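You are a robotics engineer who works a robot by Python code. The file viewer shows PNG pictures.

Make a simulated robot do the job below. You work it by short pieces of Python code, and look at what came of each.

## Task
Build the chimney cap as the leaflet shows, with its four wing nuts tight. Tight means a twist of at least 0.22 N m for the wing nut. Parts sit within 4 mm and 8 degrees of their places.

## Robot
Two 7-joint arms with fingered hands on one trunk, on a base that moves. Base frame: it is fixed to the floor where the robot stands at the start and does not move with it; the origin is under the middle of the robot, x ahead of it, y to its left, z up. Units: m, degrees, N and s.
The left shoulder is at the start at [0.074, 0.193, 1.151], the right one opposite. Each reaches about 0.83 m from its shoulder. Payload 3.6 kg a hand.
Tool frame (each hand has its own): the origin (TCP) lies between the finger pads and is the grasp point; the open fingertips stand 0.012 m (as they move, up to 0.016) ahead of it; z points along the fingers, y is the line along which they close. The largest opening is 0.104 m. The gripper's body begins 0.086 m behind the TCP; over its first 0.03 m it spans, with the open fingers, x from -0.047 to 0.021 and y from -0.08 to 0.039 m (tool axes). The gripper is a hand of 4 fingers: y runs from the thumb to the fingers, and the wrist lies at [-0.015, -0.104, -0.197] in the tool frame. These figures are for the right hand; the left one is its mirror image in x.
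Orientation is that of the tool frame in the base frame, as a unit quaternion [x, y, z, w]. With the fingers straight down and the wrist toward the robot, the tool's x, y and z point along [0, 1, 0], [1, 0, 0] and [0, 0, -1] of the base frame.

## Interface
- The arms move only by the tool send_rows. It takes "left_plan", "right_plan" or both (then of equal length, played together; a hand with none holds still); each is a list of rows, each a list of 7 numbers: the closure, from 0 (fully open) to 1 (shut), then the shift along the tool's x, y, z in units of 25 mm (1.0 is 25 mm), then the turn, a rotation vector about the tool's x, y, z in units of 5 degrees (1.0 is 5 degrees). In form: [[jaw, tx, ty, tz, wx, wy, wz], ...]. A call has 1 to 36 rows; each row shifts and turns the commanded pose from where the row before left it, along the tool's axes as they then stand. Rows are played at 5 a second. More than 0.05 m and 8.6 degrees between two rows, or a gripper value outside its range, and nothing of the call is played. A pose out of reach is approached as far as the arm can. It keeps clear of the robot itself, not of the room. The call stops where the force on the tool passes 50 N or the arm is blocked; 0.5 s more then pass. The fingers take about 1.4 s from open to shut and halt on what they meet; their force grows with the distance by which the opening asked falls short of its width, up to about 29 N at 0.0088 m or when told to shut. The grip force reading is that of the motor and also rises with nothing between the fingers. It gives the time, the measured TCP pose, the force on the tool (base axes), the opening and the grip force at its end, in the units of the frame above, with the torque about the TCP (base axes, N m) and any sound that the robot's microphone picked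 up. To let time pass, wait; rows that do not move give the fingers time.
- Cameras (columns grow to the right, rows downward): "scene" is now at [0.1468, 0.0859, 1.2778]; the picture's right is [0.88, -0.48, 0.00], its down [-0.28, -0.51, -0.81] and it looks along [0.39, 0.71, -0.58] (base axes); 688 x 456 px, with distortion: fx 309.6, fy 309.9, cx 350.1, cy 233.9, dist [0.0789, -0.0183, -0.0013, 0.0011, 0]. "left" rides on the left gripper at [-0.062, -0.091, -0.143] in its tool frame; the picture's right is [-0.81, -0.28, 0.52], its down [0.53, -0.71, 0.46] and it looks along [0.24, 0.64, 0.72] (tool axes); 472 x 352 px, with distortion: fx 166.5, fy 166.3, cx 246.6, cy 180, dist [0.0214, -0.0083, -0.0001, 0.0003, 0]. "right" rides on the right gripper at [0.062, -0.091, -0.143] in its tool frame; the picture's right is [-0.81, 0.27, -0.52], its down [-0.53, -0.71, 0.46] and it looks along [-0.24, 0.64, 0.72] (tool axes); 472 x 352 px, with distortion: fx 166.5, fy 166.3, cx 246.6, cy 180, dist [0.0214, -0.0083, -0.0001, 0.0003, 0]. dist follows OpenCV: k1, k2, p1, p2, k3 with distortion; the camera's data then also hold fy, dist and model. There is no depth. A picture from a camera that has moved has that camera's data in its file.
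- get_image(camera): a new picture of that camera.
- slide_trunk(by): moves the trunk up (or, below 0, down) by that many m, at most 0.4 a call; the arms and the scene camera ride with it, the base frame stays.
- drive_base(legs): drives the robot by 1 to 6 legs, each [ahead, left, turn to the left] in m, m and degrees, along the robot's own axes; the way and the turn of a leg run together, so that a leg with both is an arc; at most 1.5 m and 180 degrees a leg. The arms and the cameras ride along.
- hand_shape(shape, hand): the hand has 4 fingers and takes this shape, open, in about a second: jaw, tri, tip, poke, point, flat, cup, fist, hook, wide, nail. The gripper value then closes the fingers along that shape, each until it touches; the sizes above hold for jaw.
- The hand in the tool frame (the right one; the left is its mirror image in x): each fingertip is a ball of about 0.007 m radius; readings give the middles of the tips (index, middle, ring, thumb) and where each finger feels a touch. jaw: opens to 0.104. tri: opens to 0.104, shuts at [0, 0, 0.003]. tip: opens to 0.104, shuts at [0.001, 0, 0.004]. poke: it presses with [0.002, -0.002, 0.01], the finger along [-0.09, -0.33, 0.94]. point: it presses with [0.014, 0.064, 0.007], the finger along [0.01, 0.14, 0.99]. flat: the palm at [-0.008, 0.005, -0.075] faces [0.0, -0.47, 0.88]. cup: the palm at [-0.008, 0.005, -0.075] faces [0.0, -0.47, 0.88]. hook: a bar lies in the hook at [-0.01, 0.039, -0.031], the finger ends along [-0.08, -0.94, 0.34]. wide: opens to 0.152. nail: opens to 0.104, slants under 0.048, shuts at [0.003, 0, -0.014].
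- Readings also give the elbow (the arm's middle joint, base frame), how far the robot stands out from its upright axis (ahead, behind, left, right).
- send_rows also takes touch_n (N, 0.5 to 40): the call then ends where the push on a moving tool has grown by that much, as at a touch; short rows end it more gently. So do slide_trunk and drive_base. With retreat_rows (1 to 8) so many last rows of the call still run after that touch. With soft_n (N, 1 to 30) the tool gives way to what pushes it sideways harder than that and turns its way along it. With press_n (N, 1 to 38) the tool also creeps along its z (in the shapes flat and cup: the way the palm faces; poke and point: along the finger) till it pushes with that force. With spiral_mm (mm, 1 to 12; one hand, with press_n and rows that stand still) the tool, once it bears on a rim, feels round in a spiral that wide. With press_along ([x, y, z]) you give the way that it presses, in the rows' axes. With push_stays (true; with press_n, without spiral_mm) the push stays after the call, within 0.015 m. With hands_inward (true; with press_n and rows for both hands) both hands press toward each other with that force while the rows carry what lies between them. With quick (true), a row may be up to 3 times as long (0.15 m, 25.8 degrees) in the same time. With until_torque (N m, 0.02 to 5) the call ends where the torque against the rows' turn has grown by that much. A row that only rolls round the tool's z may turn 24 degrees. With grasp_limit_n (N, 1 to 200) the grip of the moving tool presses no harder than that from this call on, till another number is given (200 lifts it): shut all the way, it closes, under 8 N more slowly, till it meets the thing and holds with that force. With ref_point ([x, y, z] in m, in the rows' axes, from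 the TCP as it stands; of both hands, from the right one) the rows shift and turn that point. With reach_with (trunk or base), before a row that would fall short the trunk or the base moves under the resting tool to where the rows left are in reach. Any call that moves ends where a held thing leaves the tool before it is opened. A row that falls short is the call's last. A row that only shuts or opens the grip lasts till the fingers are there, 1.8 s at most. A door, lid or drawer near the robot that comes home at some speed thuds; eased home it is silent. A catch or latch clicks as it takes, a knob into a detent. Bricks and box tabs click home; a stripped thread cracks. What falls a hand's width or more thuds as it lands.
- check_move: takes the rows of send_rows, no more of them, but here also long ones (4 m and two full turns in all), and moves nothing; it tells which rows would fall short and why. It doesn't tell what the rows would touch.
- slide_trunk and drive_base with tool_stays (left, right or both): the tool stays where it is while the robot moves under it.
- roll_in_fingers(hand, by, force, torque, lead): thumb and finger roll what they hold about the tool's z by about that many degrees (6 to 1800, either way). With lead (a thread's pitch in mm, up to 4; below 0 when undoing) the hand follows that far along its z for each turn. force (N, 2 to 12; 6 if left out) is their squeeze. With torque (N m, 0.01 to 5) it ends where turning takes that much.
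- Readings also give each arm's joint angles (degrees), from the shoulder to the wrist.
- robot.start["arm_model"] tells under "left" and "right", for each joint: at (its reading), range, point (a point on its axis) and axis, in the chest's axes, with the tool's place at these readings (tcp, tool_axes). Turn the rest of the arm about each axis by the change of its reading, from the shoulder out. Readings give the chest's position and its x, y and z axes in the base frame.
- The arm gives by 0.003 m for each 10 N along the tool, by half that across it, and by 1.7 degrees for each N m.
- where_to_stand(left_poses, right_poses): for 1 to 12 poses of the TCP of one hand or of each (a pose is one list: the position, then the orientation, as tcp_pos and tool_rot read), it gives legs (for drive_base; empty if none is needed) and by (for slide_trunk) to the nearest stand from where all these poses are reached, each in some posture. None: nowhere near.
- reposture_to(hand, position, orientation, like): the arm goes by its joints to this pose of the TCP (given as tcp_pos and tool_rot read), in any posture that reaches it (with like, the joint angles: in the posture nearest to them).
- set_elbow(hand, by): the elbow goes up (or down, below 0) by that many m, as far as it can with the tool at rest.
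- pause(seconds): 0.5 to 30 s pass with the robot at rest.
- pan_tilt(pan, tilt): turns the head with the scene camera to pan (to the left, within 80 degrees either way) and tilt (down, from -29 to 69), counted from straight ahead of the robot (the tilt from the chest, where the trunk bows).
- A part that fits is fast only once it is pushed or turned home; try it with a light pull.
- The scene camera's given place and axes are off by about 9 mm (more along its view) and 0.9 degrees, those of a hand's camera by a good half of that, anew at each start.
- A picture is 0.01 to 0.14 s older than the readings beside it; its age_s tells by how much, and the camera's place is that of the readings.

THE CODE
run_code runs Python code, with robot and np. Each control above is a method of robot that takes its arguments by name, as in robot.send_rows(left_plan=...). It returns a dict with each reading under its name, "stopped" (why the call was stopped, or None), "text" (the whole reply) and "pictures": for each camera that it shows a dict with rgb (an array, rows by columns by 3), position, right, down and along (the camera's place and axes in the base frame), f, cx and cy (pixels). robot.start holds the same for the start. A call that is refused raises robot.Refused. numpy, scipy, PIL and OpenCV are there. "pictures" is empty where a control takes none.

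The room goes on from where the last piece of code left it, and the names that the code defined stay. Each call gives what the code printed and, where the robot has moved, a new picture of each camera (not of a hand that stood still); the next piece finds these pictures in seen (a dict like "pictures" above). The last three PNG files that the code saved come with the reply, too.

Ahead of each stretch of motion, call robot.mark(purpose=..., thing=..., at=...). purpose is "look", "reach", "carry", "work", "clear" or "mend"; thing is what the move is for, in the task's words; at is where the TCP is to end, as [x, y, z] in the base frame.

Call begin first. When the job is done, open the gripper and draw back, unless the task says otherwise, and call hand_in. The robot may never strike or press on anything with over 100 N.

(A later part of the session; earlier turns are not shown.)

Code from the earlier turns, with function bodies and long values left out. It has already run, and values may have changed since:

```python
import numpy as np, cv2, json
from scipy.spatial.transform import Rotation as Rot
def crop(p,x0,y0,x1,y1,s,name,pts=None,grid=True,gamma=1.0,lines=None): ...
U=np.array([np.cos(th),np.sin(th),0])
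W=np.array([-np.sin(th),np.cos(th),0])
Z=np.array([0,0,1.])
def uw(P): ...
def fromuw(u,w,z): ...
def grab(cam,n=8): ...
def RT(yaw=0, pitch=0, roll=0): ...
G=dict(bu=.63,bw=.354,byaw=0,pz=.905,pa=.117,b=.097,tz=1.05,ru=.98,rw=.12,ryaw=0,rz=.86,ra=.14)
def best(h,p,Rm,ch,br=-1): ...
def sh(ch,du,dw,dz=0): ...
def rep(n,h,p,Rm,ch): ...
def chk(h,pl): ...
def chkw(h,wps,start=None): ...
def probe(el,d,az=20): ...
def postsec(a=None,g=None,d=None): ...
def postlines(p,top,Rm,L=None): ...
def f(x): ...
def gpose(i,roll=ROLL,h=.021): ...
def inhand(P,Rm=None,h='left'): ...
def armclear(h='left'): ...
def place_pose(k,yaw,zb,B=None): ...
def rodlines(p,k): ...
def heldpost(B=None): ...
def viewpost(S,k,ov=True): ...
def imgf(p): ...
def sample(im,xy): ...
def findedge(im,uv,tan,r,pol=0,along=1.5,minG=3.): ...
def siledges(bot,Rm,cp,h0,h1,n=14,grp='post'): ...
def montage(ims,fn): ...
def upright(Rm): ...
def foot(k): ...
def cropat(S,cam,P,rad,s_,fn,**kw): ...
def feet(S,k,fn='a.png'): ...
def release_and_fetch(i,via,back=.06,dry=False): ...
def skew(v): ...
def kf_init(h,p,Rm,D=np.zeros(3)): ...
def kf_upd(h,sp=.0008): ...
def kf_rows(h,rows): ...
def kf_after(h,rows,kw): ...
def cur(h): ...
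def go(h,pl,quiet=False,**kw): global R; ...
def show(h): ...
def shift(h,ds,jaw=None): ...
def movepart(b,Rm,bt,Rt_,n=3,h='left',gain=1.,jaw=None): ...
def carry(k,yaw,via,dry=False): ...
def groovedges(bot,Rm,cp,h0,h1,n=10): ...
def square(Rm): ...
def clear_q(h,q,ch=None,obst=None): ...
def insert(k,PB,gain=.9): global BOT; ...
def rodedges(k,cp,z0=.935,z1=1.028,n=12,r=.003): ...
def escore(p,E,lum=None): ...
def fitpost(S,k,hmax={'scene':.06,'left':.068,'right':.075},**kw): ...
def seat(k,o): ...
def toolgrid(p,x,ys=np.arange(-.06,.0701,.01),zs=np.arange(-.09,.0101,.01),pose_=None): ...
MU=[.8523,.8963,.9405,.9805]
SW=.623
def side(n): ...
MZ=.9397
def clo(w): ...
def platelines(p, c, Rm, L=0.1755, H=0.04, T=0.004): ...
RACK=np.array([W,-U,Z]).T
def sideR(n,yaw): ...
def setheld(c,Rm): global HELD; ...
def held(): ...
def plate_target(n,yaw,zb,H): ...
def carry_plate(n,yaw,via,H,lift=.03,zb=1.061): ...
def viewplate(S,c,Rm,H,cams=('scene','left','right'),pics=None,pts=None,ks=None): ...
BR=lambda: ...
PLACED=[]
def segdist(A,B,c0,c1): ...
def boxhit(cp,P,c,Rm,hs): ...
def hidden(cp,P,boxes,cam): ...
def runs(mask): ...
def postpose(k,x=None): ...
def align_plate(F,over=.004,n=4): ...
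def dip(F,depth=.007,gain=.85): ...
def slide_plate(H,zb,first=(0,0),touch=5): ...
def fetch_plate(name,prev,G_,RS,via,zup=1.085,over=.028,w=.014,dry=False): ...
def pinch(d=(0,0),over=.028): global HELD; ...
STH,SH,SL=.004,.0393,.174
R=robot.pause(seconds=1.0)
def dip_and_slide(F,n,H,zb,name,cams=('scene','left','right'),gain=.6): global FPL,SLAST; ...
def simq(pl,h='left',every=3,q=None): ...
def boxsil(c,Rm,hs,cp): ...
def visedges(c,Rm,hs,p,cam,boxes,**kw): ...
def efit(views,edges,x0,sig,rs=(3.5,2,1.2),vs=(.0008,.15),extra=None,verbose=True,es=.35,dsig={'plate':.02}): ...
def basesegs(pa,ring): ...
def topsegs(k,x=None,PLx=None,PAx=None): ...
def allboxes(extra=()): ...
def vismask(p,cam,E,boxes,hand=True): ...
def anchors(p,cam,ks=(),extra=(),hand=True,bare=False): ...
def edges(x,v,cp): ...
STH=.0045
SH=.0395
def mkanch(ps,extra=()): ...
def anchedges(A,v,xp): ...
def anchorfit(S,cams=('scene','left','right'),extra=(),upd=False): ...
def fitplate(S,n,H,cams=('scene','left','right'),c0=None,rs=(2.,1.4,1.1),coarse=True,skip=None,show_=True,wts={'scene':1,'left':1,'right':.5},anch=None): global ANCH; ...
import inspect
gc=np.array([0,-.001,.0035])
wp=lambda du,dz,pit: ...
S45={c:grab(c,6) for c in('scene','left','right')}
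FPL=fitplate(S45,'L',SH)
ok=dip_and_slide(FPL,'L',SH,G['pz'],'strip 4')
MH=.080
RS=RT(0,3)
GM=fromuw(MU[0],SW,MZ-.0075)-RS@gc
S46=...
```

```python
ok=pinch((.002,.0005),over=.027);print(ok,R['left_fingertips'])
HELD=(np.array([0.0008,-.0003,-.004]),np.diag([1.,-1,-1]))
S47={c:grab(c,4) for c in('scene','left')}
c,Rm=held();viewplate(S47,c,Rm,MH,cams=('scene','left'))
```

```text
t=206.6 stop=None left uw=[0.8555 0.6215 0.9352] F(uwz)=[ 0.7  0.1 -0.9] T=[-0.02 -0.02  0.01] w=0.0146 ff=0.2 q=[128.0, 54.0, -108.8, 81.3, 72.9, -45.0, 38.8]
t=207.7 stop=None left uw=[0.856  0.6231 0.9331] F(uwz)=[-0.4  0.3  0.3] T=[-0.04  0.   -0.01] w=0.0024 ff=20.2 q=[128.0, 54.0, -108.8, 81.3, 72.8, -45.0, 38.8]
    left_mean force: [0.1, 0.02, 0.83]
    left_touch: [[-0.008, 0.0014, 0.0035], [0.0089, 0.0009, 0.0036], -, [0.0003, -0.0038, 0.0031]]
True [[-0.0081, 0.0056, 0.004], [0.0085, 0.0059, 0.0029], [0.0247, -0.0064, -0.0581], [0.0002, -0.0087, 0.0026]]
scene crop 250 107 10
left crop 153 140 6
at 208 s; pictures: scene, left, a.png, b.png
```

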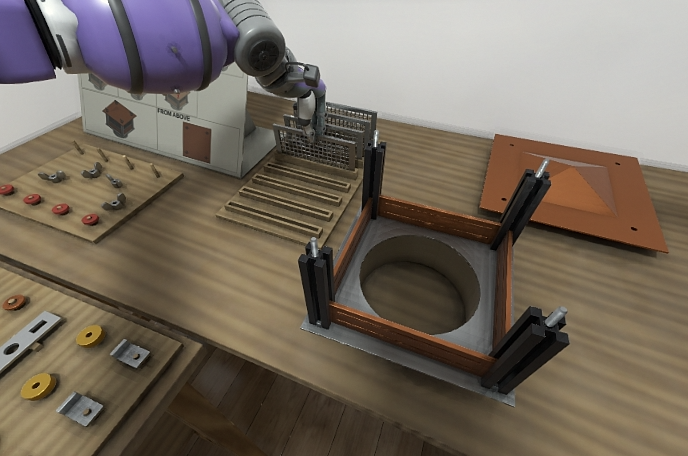

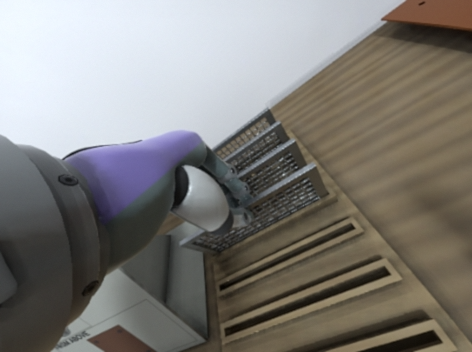

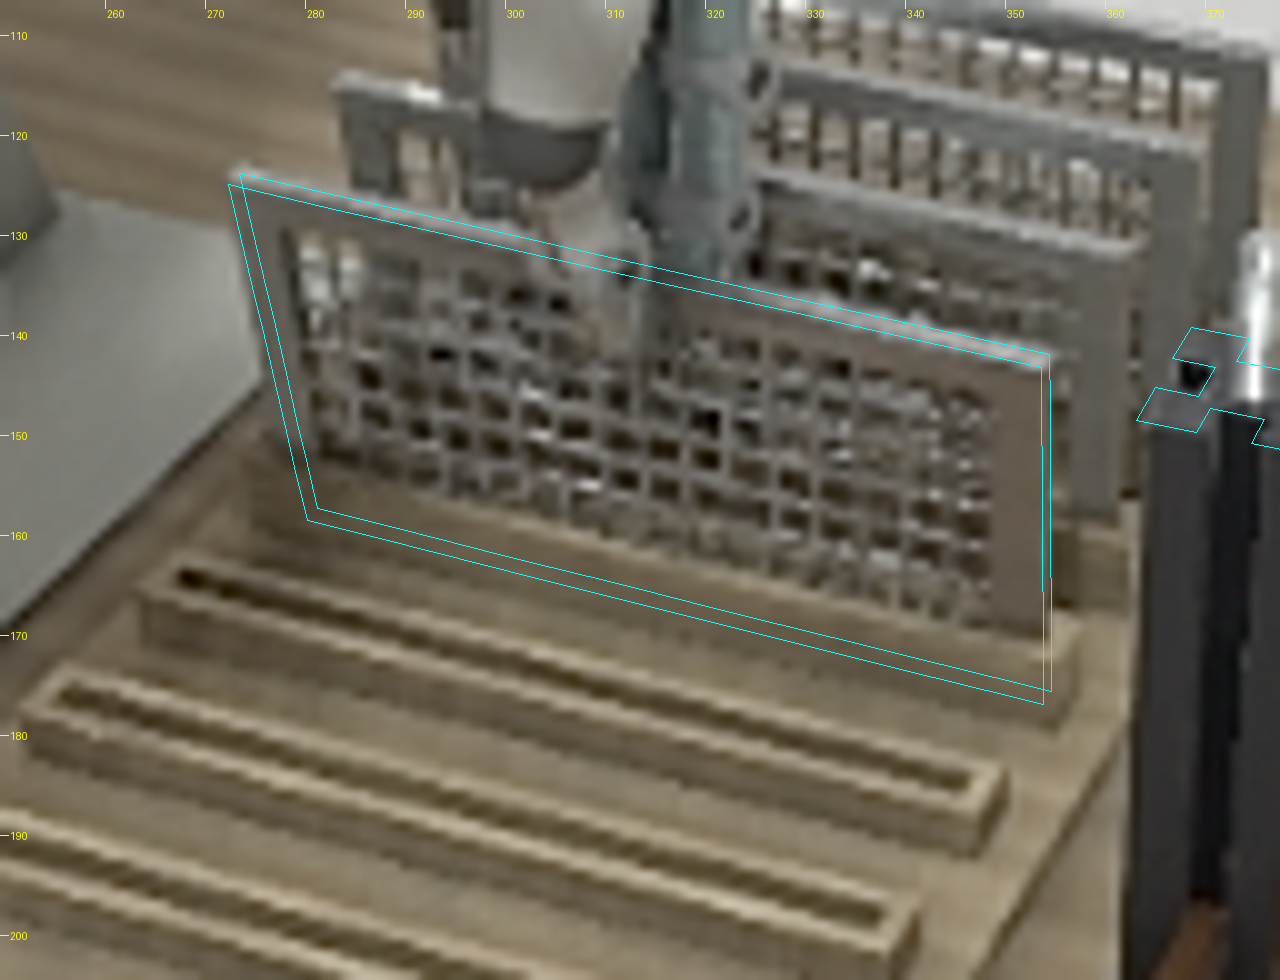

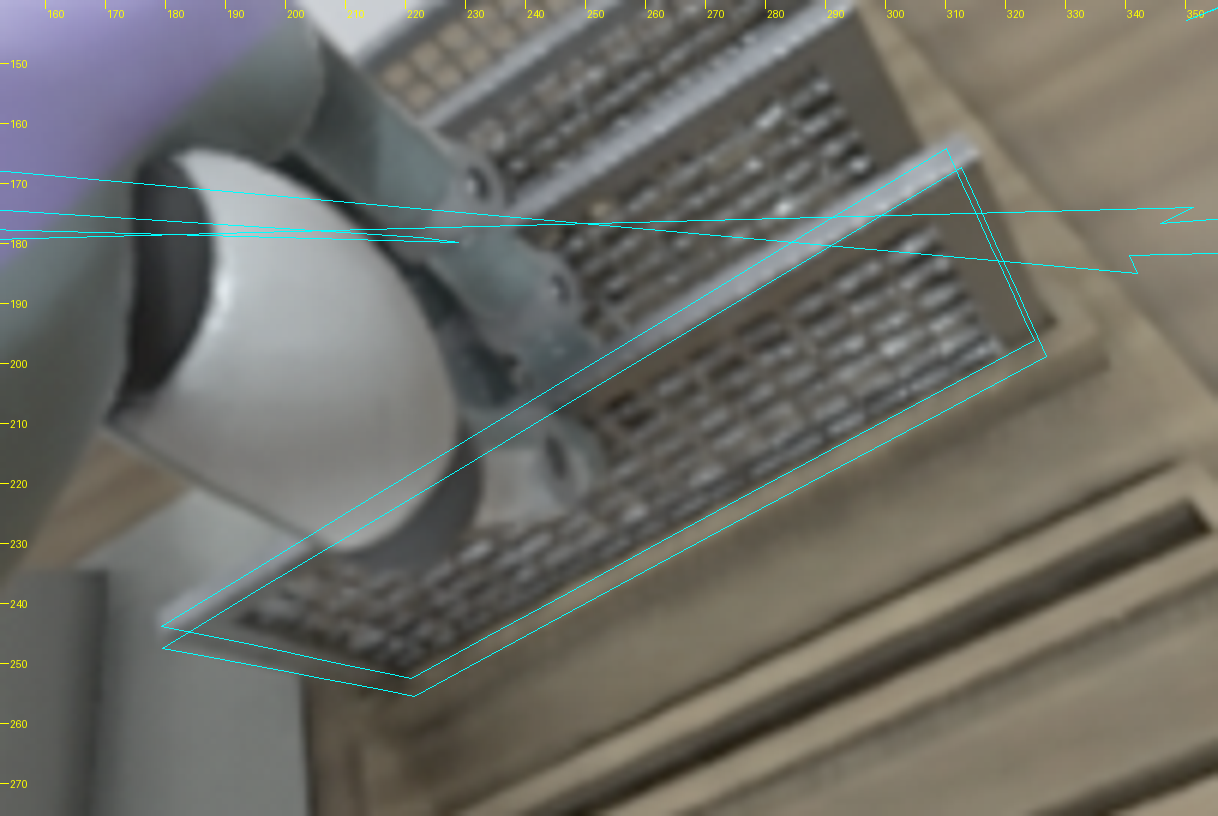

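```python
HELD=(np.array([-0.001,-.0003,-.0058]),np.diag([1.,-1,-1]))
pl=carry_plate('F',0,[(fromuw(.83,.612,1.05),RT(0,2)),(fromuw(.775,.53,1.14),RT(1,1))],MH,lift=.032,zb=1.059)
if pl:
    robot.mark(purpose='carry',thing='mesh panel 1',at=pl[-1][0].tolist())
    go('left',pl);armclear()
    S48={c:grab(c,6) for c in('scene','left','right')}
    FPL=fitplate(S48,'F',MH)
```

```text
19
   CHECK: every row is in reach
t=211.8 stop=None left uw=[0.7158 0.3591 1.133 ] F(uwz)=[ 0.4 -0.1 -1.2] T=[ 0.01  0.02 -0.03] w=0.0014 ff=19.8 q=[152.0, 31.5, -96.3, 105.6, 83.6, -84.4, 77.1]
    left_touch: [[-0.0092, 0.0026, 0.0038], [0.0104, 0.0026, 0.0037], -, [0.0, -0.0036, 0.003]]
   elbow [0.508 0.642 1.299] wrist [0.61  0.373 1.33 ] axis-to-rod {'NL': 0.248, 'FL': 0.295, 'FR': 0.314, 'NR': 0.31}
      scene rms 0.25 -0 dv [-0.4  0.3  0.2] [ 0.08  0.01 -0.06]
      left rms 0.25 0.3 dv [-0.3 -0.1  0. ] [-0.2  -0.07 -0.07]
      right rms 0.27 -0 dv [ 1.2 -0.5 -0.7] [ 0.16  0.09 -0.1 ]
   posts {'NL': [1.0, 0.2, -0.2], 'FL': [0.6, -0.3, 4.0], 'FR': [-0.2, -0.6, 2.8], 'NR': [-0.4, 0.2, 2.7]}
   scene rms 0.36 -0.10(41/41) -0.05(13/17) -0.25(17/17) 0.23(18/18) 0.23(18/18) dv [ 0. -0.  0.] [ 0.   -0.   -0.01]
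   left rms 0.46 0.02(31/41) 0.87(18/19) 0.55(2/3) 0.24(5/18) -0.00(13/18) -0.27(18/18) 0.06(5/5) dv [ 0.6  1.8 -0. ] [-0.01  0.01  0.  ]
   right rms 0.58 0.10(38/41) -0.31(14/19) -0.19(11/11) 0.95(7/18) dv [ 0.1 -0.1 -0. ] [0.05 0.05 0.02]
   dil {}
   end [0.712 0.273 1.059]: along +2.5 across +4.0 over post top +24.5
   end [0.705 0.447 1.059]: along +2.4 across +6.2 over post top +24.6
   d,e = [-0.03  1.   -0.  ] [-1.   -0.03  0.  ] tilts(lean,pitch,yaw) [ 1.71 -0.02  0.71] sd [0.2  0.29 0.19] [0.1  0.08 0.1 ] dx [2.5 4.6 0.3]
scene crop 348 34 5
left crop 152 136 6
right crop 164 51 11
at 212 s; pictures: scene, left, a.png, b.png, c.png
```

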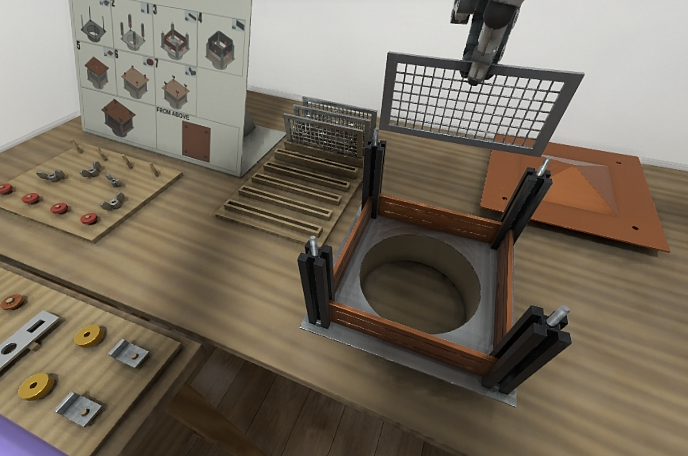

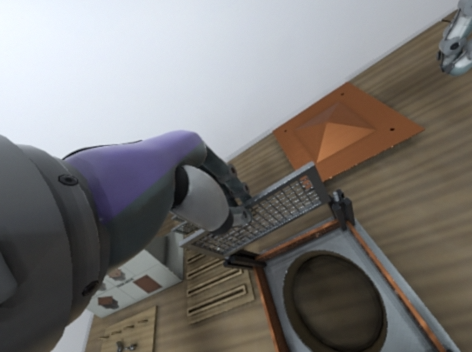

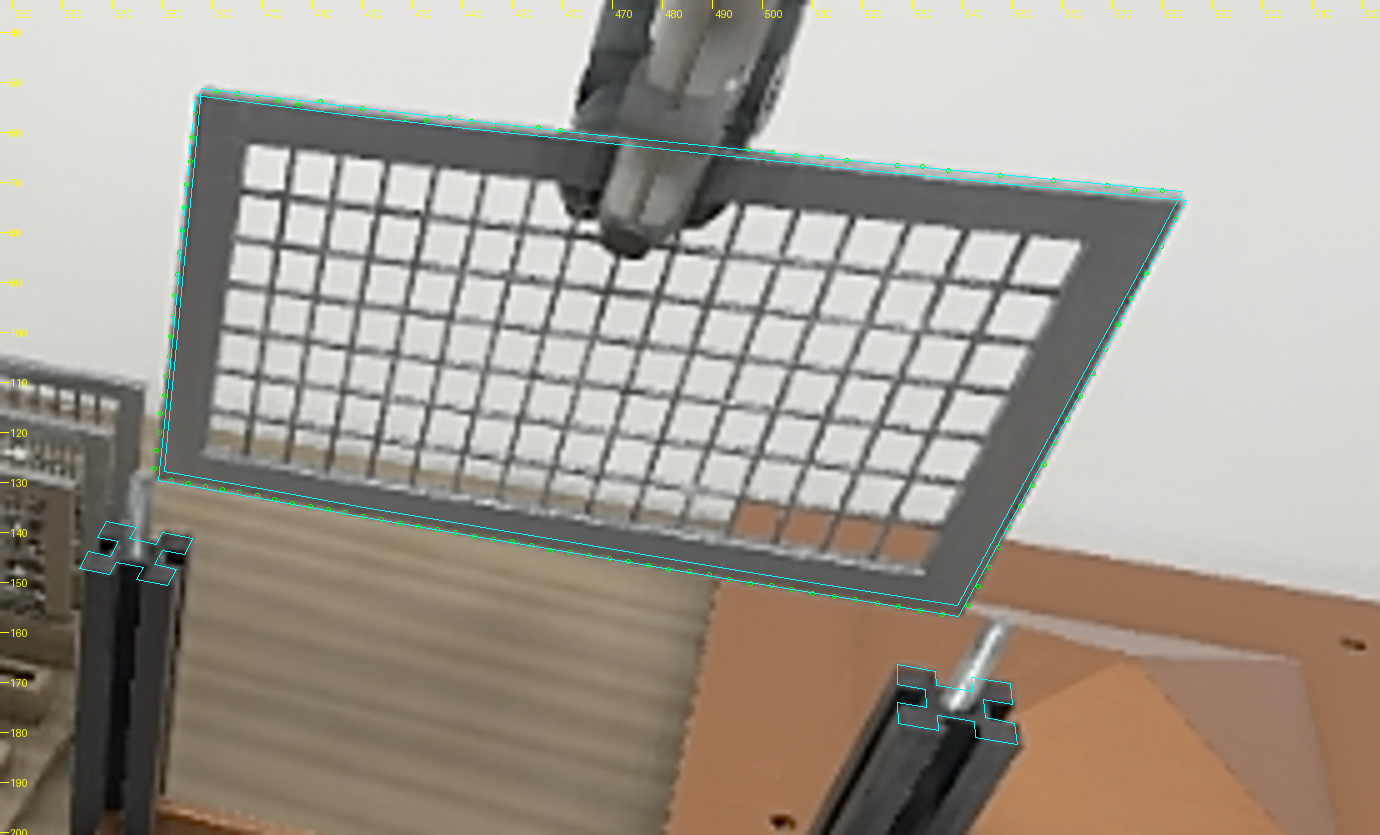

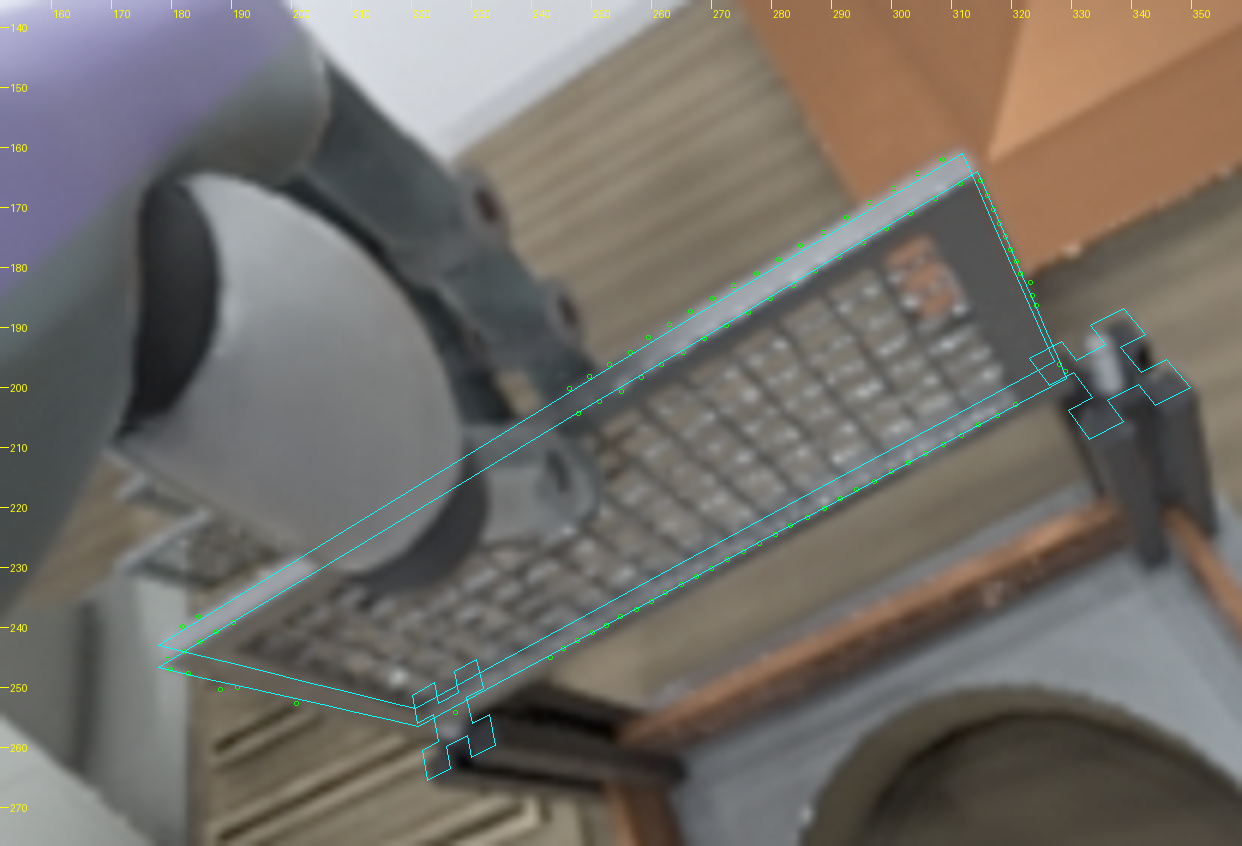

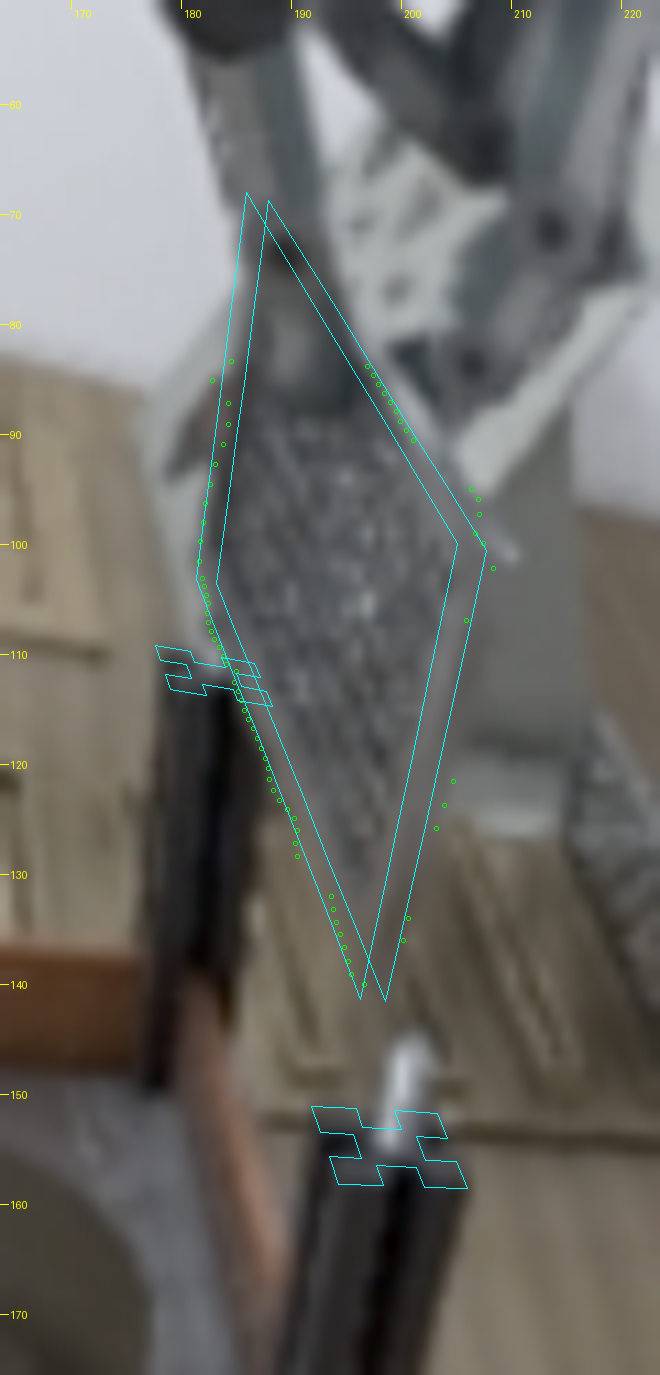

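```python
print(SL,STH,SH)
crop(S48['right'],175,60,220,165,12,'a.png',gamma=.7)
```

```text
0.174 0.0045 0.0395
at 212 s; pictures: a.png
```

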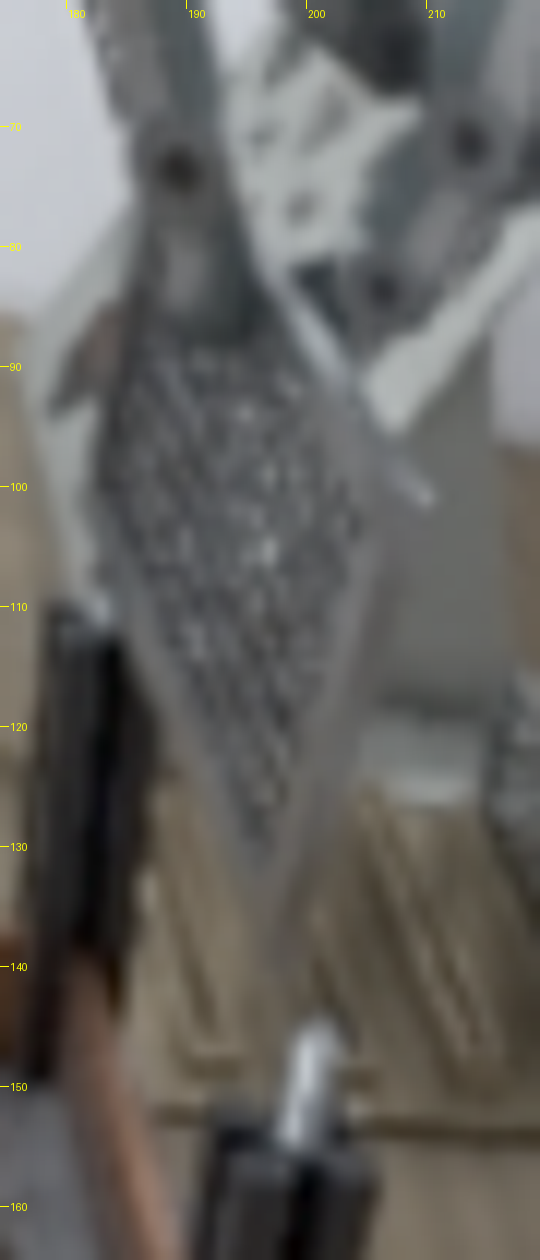

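```python
def fitsize(S,cams,c0,R0_,dims,anch,rs=(2.,1.4,1.1)):
    ps={c:anch[0][c] for c in cams};hs=np.array(dims)/2
    PE={v:visedges(c0-R0_[:,2]*hs[2],R0_,hs,ps[v],v,allboxes()) for v in cams}
    def pm(x):
        Rm=R0_@Rot.from_rotvec(x[3:6]).as_matrix();h=hs+x[6:9]/2;return c0+R0_@x[:3]-Rm[:,2]*h[2],Rm,h
    def ed(x,v,cp=None):
        c,Rm,h=pm(x);k=h/hs
        return [(c+Rm@(a*k),c+Rm@(b*k),m,Rm@ins,1 if np.linalg.norm(ins)>1.00005 else 0,None) for a,b,m,ins in PE[v]]
    x,sd,VV,pts=efit(ps,ed,np.zeros(9),[.003]*3+[.08,.03,.03]+[.001,.001,.001],rs=rs,vs=(.00002,.004))
    c,Rm,h=pm(x);print('dims',(2000*h).round(1),'top',uw(c+Rm[:,2]*h[2]).round(4),'bot',uw(c-Rm[:,2]*h[2]).round(4),Rot.from_matrix(FPL['Rt'].T@Rm).as_rotvec(degrees=True).round(2),(sd*1000).round(2))
    return c+Rm[:,2]*h[2],Rm,2*h,VV,pts
A48=ANCH
print(uw(FPL['mid']),uw(held()[0]),uw(FPL['top']))
for cams in [('scene','left'),('scene','left','right'),('scene',)]:
  for du in(0,.002):
    o=fitsize(S48,cams,FPL['top']+U*(.002+du),FPL['R'],(.174,.005,.08),A48)
```

```text
[0.7136 0.3581 0.    ] [0.7155 0.3581 1.1388] [0.7108 0.3605 1.1391]
   scene rms 0.29 -0.03(41/41) 0.11(13/17) -0.24(17/17) -0.08(18/18) 0.14(18/18) dv [-0. -0.  0.] [ 0. -0. -0.]
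   left rms 0.26 -0.03(30/41) 0.01(19/19) -0.12(4/4) 0.55(4/18) -0.16(14/18) 0.02(18/18) 0.14(5/5) dv [ 0. -0. -0.] [0. 0. 0.]
   dil {}
dims [176.    5.9  79.7] top [0.7147 0.3607 1.1374] bot [0.7116 0.3605 1.0578] [2.17 0.01 0.66] [0.11 0.14 0.11 2.17 1.3  1.8  0.16 0.15 0.14]
   scene rms 0.29 -0.02(41/41) 0.12(12/16) -0.19(17/17) -0.09(18/18) 0.15(18/18) dv [-0. -0.  0.] [ 0. -0. -0.]
   left rms 0.25 -0.03(31/41) -0.00(19/19) -0.10(3/3) 0.47(3/18) -0.16(14/18) -0.02(18/18) 0.20(4/4) dv [ 0. -0. -0.] [0. 0. 0.]
   dil {}
dims [175.9   5.9  79.7] top [0.7147 0.3606 1.1374] bot [0.7116 0.3605 1.0578] [2.19 0.01 0.67] [0.11 0.15 0.11 2.22 1.31 1.91 0.16 0.16 0.14]
   scene rms 0.29 -0.01(41/41) 0.14(14/17) -0.28(17/17) -0.12(18/18) 0.14(18/18) dv [-0. -0.  0.] [ 0. -0. -0.]
   left rms 0.33 -0.31(32/41) -0.22(19/19) -0.00(4/4) 0.13(5/18) -0.21(13/18) -0.08(18/18) 0.52(5/5) dv [ 0.  0. -0.] [-0.  0. -0.]
   right rms 0.67 0.90(33/41) 0.70(18/19) 0.60(10/11) -0.69(7/18) dv [0. 0. 0.] [-0.  0.  0.]
   dil {}
dims [175.7   6.1  79.5] top [0.7145 0.3604 1.1375] bot [0.7111 0.3605 1.0581] [ 2.4  -0.15  0.99] [0.1  0.14 0.11 2.53 1.26 1.78 0.16 0.16 0.15]
   scene rms 0.27 -0.02(41/41) 0.04(13/16) -0.13(17/17) -0.04(18/18) 0.14(18/18) dv [-0. -0.  0.] [ 0. -0. -0.]
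   left rms 0.29 -0.24(30/41) -0.22(19/19) 0.03(3/3) 0.10(5/18) -0.24(13/18) -0.06(18/18) 0.45(4/4) dv [ 0.  0. -0.] [-0.  0. -0.]
   right rms 0.68 0.87(32/41) 0.65(19/21) 0.61(9/10) -0.75(7/18) dv [0. 0. 0.] [-0.  0.  0.]
   dil {}
dims [175.8   6.1  79.5] top [0.7145 0.3604 1.1375] bot [0.7112 0.3606 1.0581] [ 2.38 -0.16  0.97] [0.1  0.14 0.11 2.44 1.25 1.83 0.15 0.16 0.15]
   scene rms 0.25 -0.02(41/41) 0.14(13/17) -0.23(17/17) -0.02(18/18) 0.01(18/18) dv [ 0. -0. -0.] [ 0.  0. -0.]
   dil {}
dims [174.5   4.8  78.4] top [0.7124 0.3607 1.1384] bot [0.7067 0.3604 1.0602] [4.23 0.11 0.31] [ 0.21  1.84  0.57 12.66  2.37  6.26  0.91  1.02  0.61]
   scene rms 0.22 -0.03(41/41) 0.09(12/16) -0.09(17/17) -0.00(18/18) 0.03(18/18) dv [ 0. -0.  0.] [ 0.  0. -0.]
   dil {}
dims [174.8   4.8  78.5] top [0.7132 0.3606 1.1382] bot [0.7073 0.3604 1.0599] [4.34 0.02 0.46] [ 0.21  2.2   0.67 12.07  2.28  6.08  1.1   1.    0.66]
at 212 s; pictures: none, as the robot has not moved
```

```python
src=inspect.getsource(fitplate).replace('vs=(.0001,.02)','vs=(.00002,.004)');FITSRC=src;exec(src)
SL,STH,MH=.1755,.0056,.0795
FPL=fitplate(S48,'F',MH,anch=A48,show_=False)
if abs(uw(FPL['bot'])[0]-.7113)<.0008:
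    align_plate(FPL)
    S49={c:grab(c,6) for c in('scene','left','right')}
    FPL=fitplate(S49,'F',MH)
```

```text
scene rms 0.46 -0.14(42/42) -0.81(17/17) -0.19(18/18) 0.12(18/18) 0.38(18/18) dv [-0. -0. -0.] [ 0. -0. -0.]
   left rms 0.40 -0.20(32/42) 0.14(18/18) 0.44(2/3) 0.61(8/18) -0.06(13/18) -0.23(19/19) 0.58(5/5) dv [ 0.  0. -0.] [-0.  0. -0.]
   right rms 0.68 0.93(36/42) 0.79(16/18) 0.46(10/11) -0.69(7/18) dv [ 0. -0.  0.] [-0.  0.  0.]
   dil {}
   end [0.716 0.273 1.057]: along +2.7 across +0.4 over post top +22.4
   end [0.706 0.448 1.059]: along +2.7 across +4.6 over post top +24.2
   d,e = [-0.03  1.   -0.  ] [-1.   -0.03  0.  ] tilts(lean,pitch,yaw) [ 2.42 -0.57  1.38] sd [0.1  0.13 0.1 ] [0.1  0.09 0.11] dx [ 2.   1.  -1.5]
t=213.0 stop=None left uw=[0.7145 0.3578 1.1136] F(uwz)=[-0.3 -0.3 -0.8] T=[-0.    0.02 -0.02] w=0.0014 ff=19.9 q=[151.5, 32.7, -98.6, 110.2, 79.7, -81.0, 80.8]
    left_touch: [[-0.009, 0.0017, 0.0045], [0.0099, 0.0008, 0.0026], -, [0.001, -0.0043, 0.0031]]
      scene rms 0.29 0. dv [-0.3  0.4  0.3] [ 0.08  0.01 -0.08]
      left rms 0.17 0.3 dv [0.1 0.1 0. ] [-0.12 -0.05 -0.2 ]
      right rms 0.26 -0 dv [ 1.  -0.4 -0.5] [ 0.19  0.09 -0.13]
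   posts {'NL': [0.9, 0.1, -0.1], 'FL': [0.3, -0.4, 4.0], 'FR': [-0.2, -0.5, 2.8], 'NR': [-0.4, 0.2, 2.8]}
   scene rms 0.20 0.04(41/42) 0.06(17/17) -0.05(14/17) -0.07(18/18) 0.20(18/18) dv [-0. -0.  0.] [ 0. -0. -0.]
   left rms 0.67 -0.77(40/42) 0.06(16/17) 0.86(1/3) -0.08(12/18) -0.37(14/18) -0.31(18/18) 0.86(4/4) dv [ 0. -0. -0.] [-0.  0. -0.]
   right rms 0.42 0.28(34/42) 0.41(11/17) -0.09(9/9) -0.45(10/15) dv [ 0. -0.  0.] [0. 0. 0.]
   dil {}
   end [0.716 0.27  1.039]: along -0.0 across +0.5 over post top +4.3
   end [0.708 0.446 1.038]: along -0.0 across +2.5 over post top +3.9
   d,e = [-0.03  1.   -0.  ] [-1.   -0.03  0.  ] tilts(lean,pitch,yaw) [0.77 0.15 0.64] sd [0.12 0.14 0.09] [0.12 0.08 0.12] dx [-0.5 -0.1  0.4]
scene crop 351 56 5
left crop 152 136 6
right crop 165 61 11
at 213 s; pictures: scene, left, a.png, b.png, c.png
```

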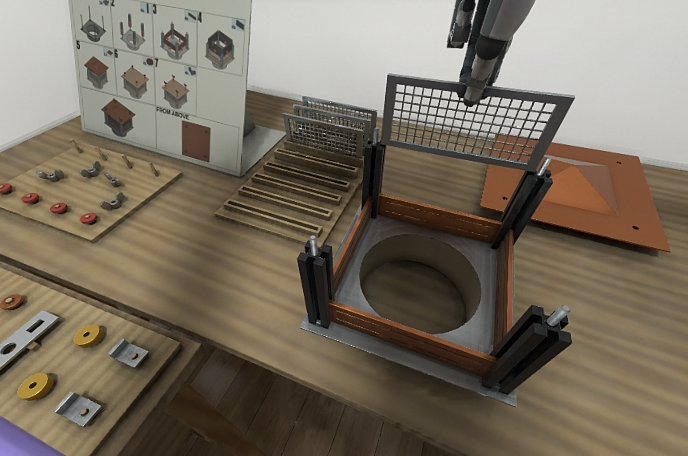

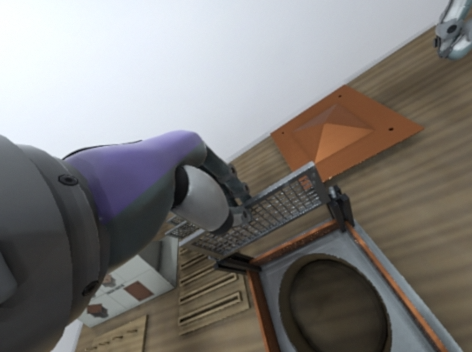

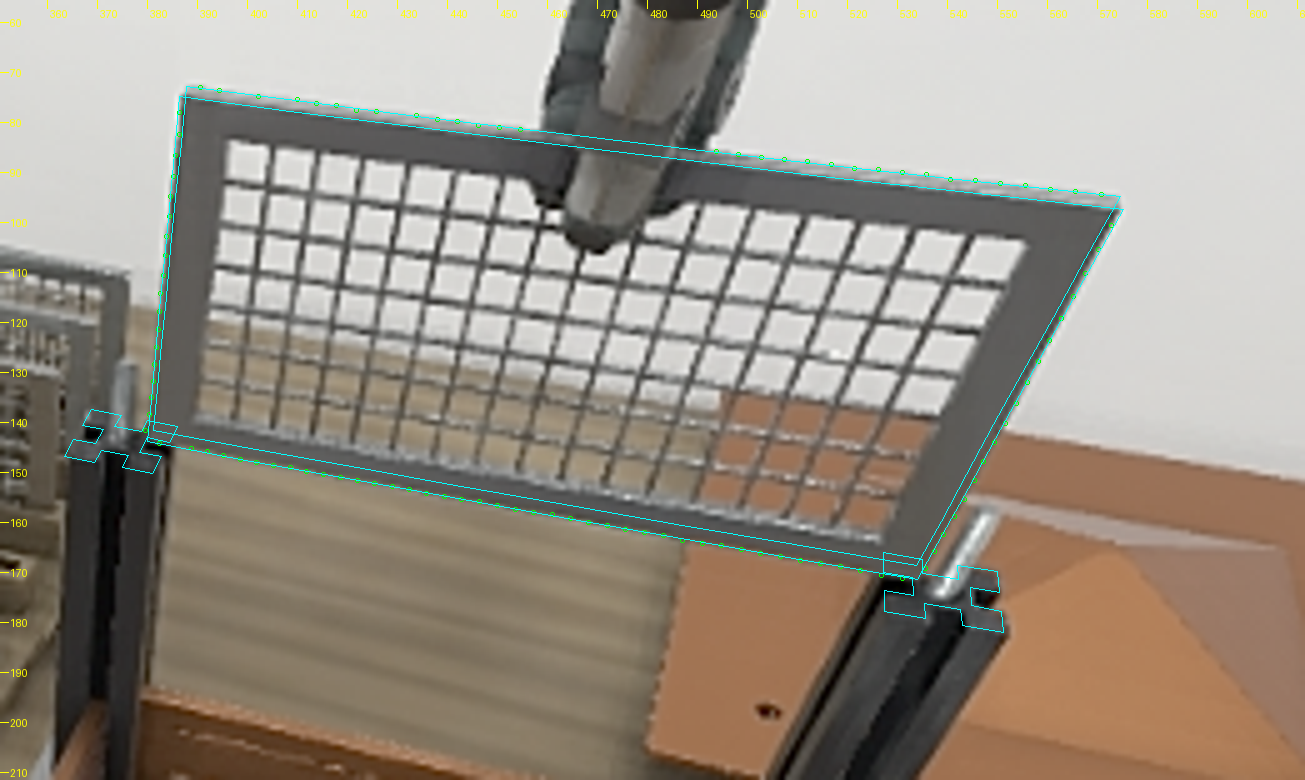

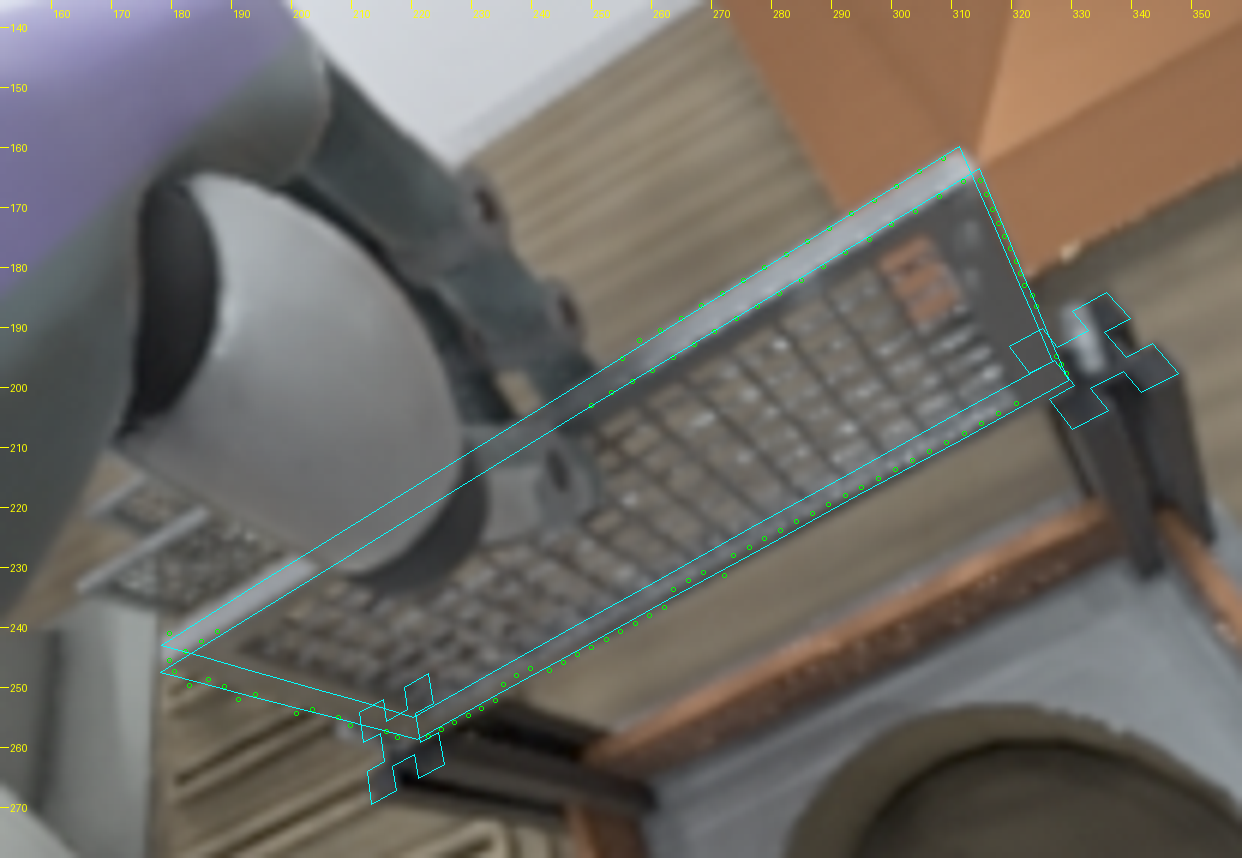

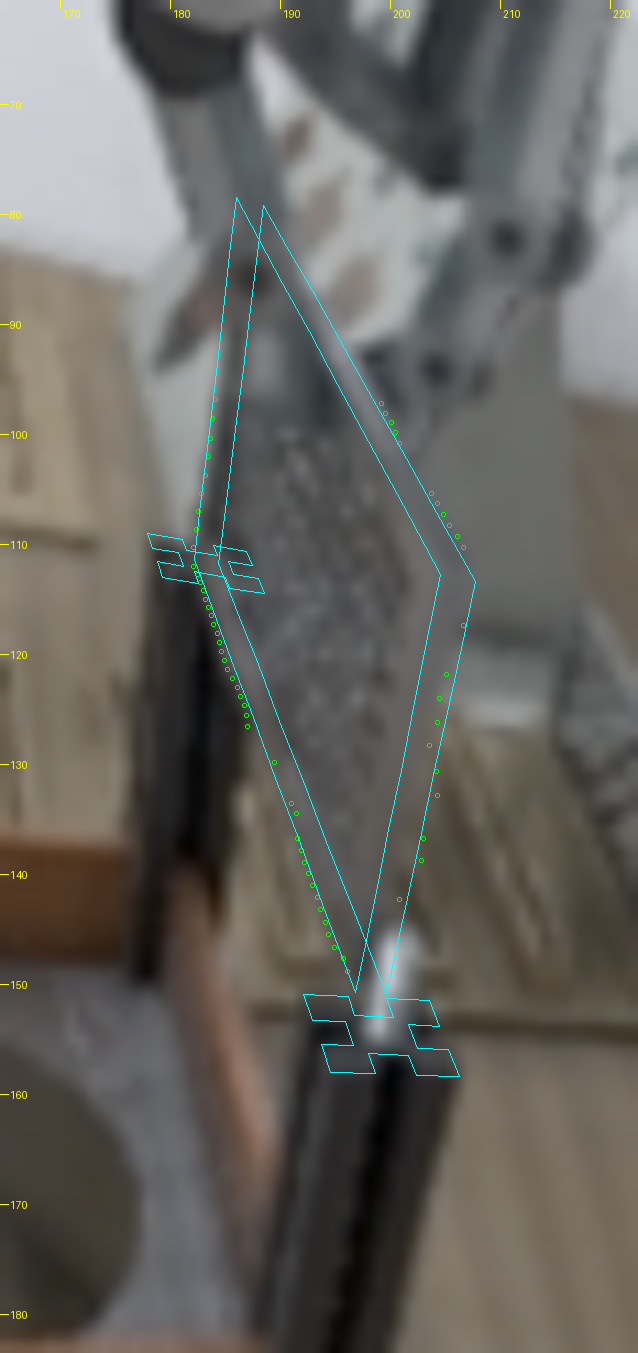

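```python
ok=dip_and_slide(FPL,'F',MH,G['pz']+SH,'mesh panel 1',gain=.85);print(ok)
```

```text
t=214.6 stop=None left uw=[0.7145 0.3584 1.1029] F(uwz)=[ 0.8 -0.4  1. ] T=[0.07 0.01 0.01] w=0.0015 ff=19.8 q=[150.5, 33.0, -99.2, 111.9, 77.3, -80.4, 81.9]
    left_touch: [[-0.007, 0.0019, 0.0035], [0.0109, 0.0012, 0.0033], -, [0.0008, -0.0046, 0.0029]]
      scene rms 0.28 0. dv [-0.3  0.4  0.1] [ 0.08  0.01 -0.08]
      left rms 0.21 0.0 dv [-0.  -0.2 -0.7] [-0.16 -0.03 -0.16]
      right rms 0.29 -0 dv [ 1.  -0.3 -0.5] [ 0.14  0.08 -0.07]
   posts {'NL': [1.0, 0.1, -0.1], 'FL': [0.4, -0.4, 3.8], 'FR': [-0.2, -0.5, 2.6], 'NR': [-0.3, 0.1, 2.8]}
   scene rms 0.40 0.05(40/40) 0.22(17/17) -0.32(17/17) 0.12(14/17) 0.10(17/17) dv [ 0. -0.  0.] [ 0. -0. -0.]
   left rms 0.26 -0.19(33/40) 0.04(17/17) 0.31(3/3) - -0.03(17/17) -0.20(18/18) 0.19(4/4) dv [ 0.  0. -0.] [-0.  0. -0.]
   right rms 0.60 -0.14(32/38) 0.52(14/17) 1.14(5/8) -0.16(8/12) 0.02(15/18) dv [0. 0. 0.] [-0.  0.  0.]
   dil {}
   end [0.722 0.277 1.022]: along +6.1 across -6.0 over post top -12.2
   end [0.708 0.451 1.032]: along +5.7 across +2.9 over post top -2.7
   d,e = [-0.03  1.   -0.  ] [-1.   -0.03  0.  ] tilts(lean,pitch,yaw) [-0.58 -3.14  2.89] sd [0.11 0.16 0.12] [0.1  0.1  0.12] dx [ 0.7 -1.3 -1. ]
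NOT IN -3.1414298443803217 -0.007445402643299237
scene crop 345 63 5
left crop 148 137 6
right crop 165 62 11
False
at 215 s; pictures: scene, left, a.png, b.png, c.png
```

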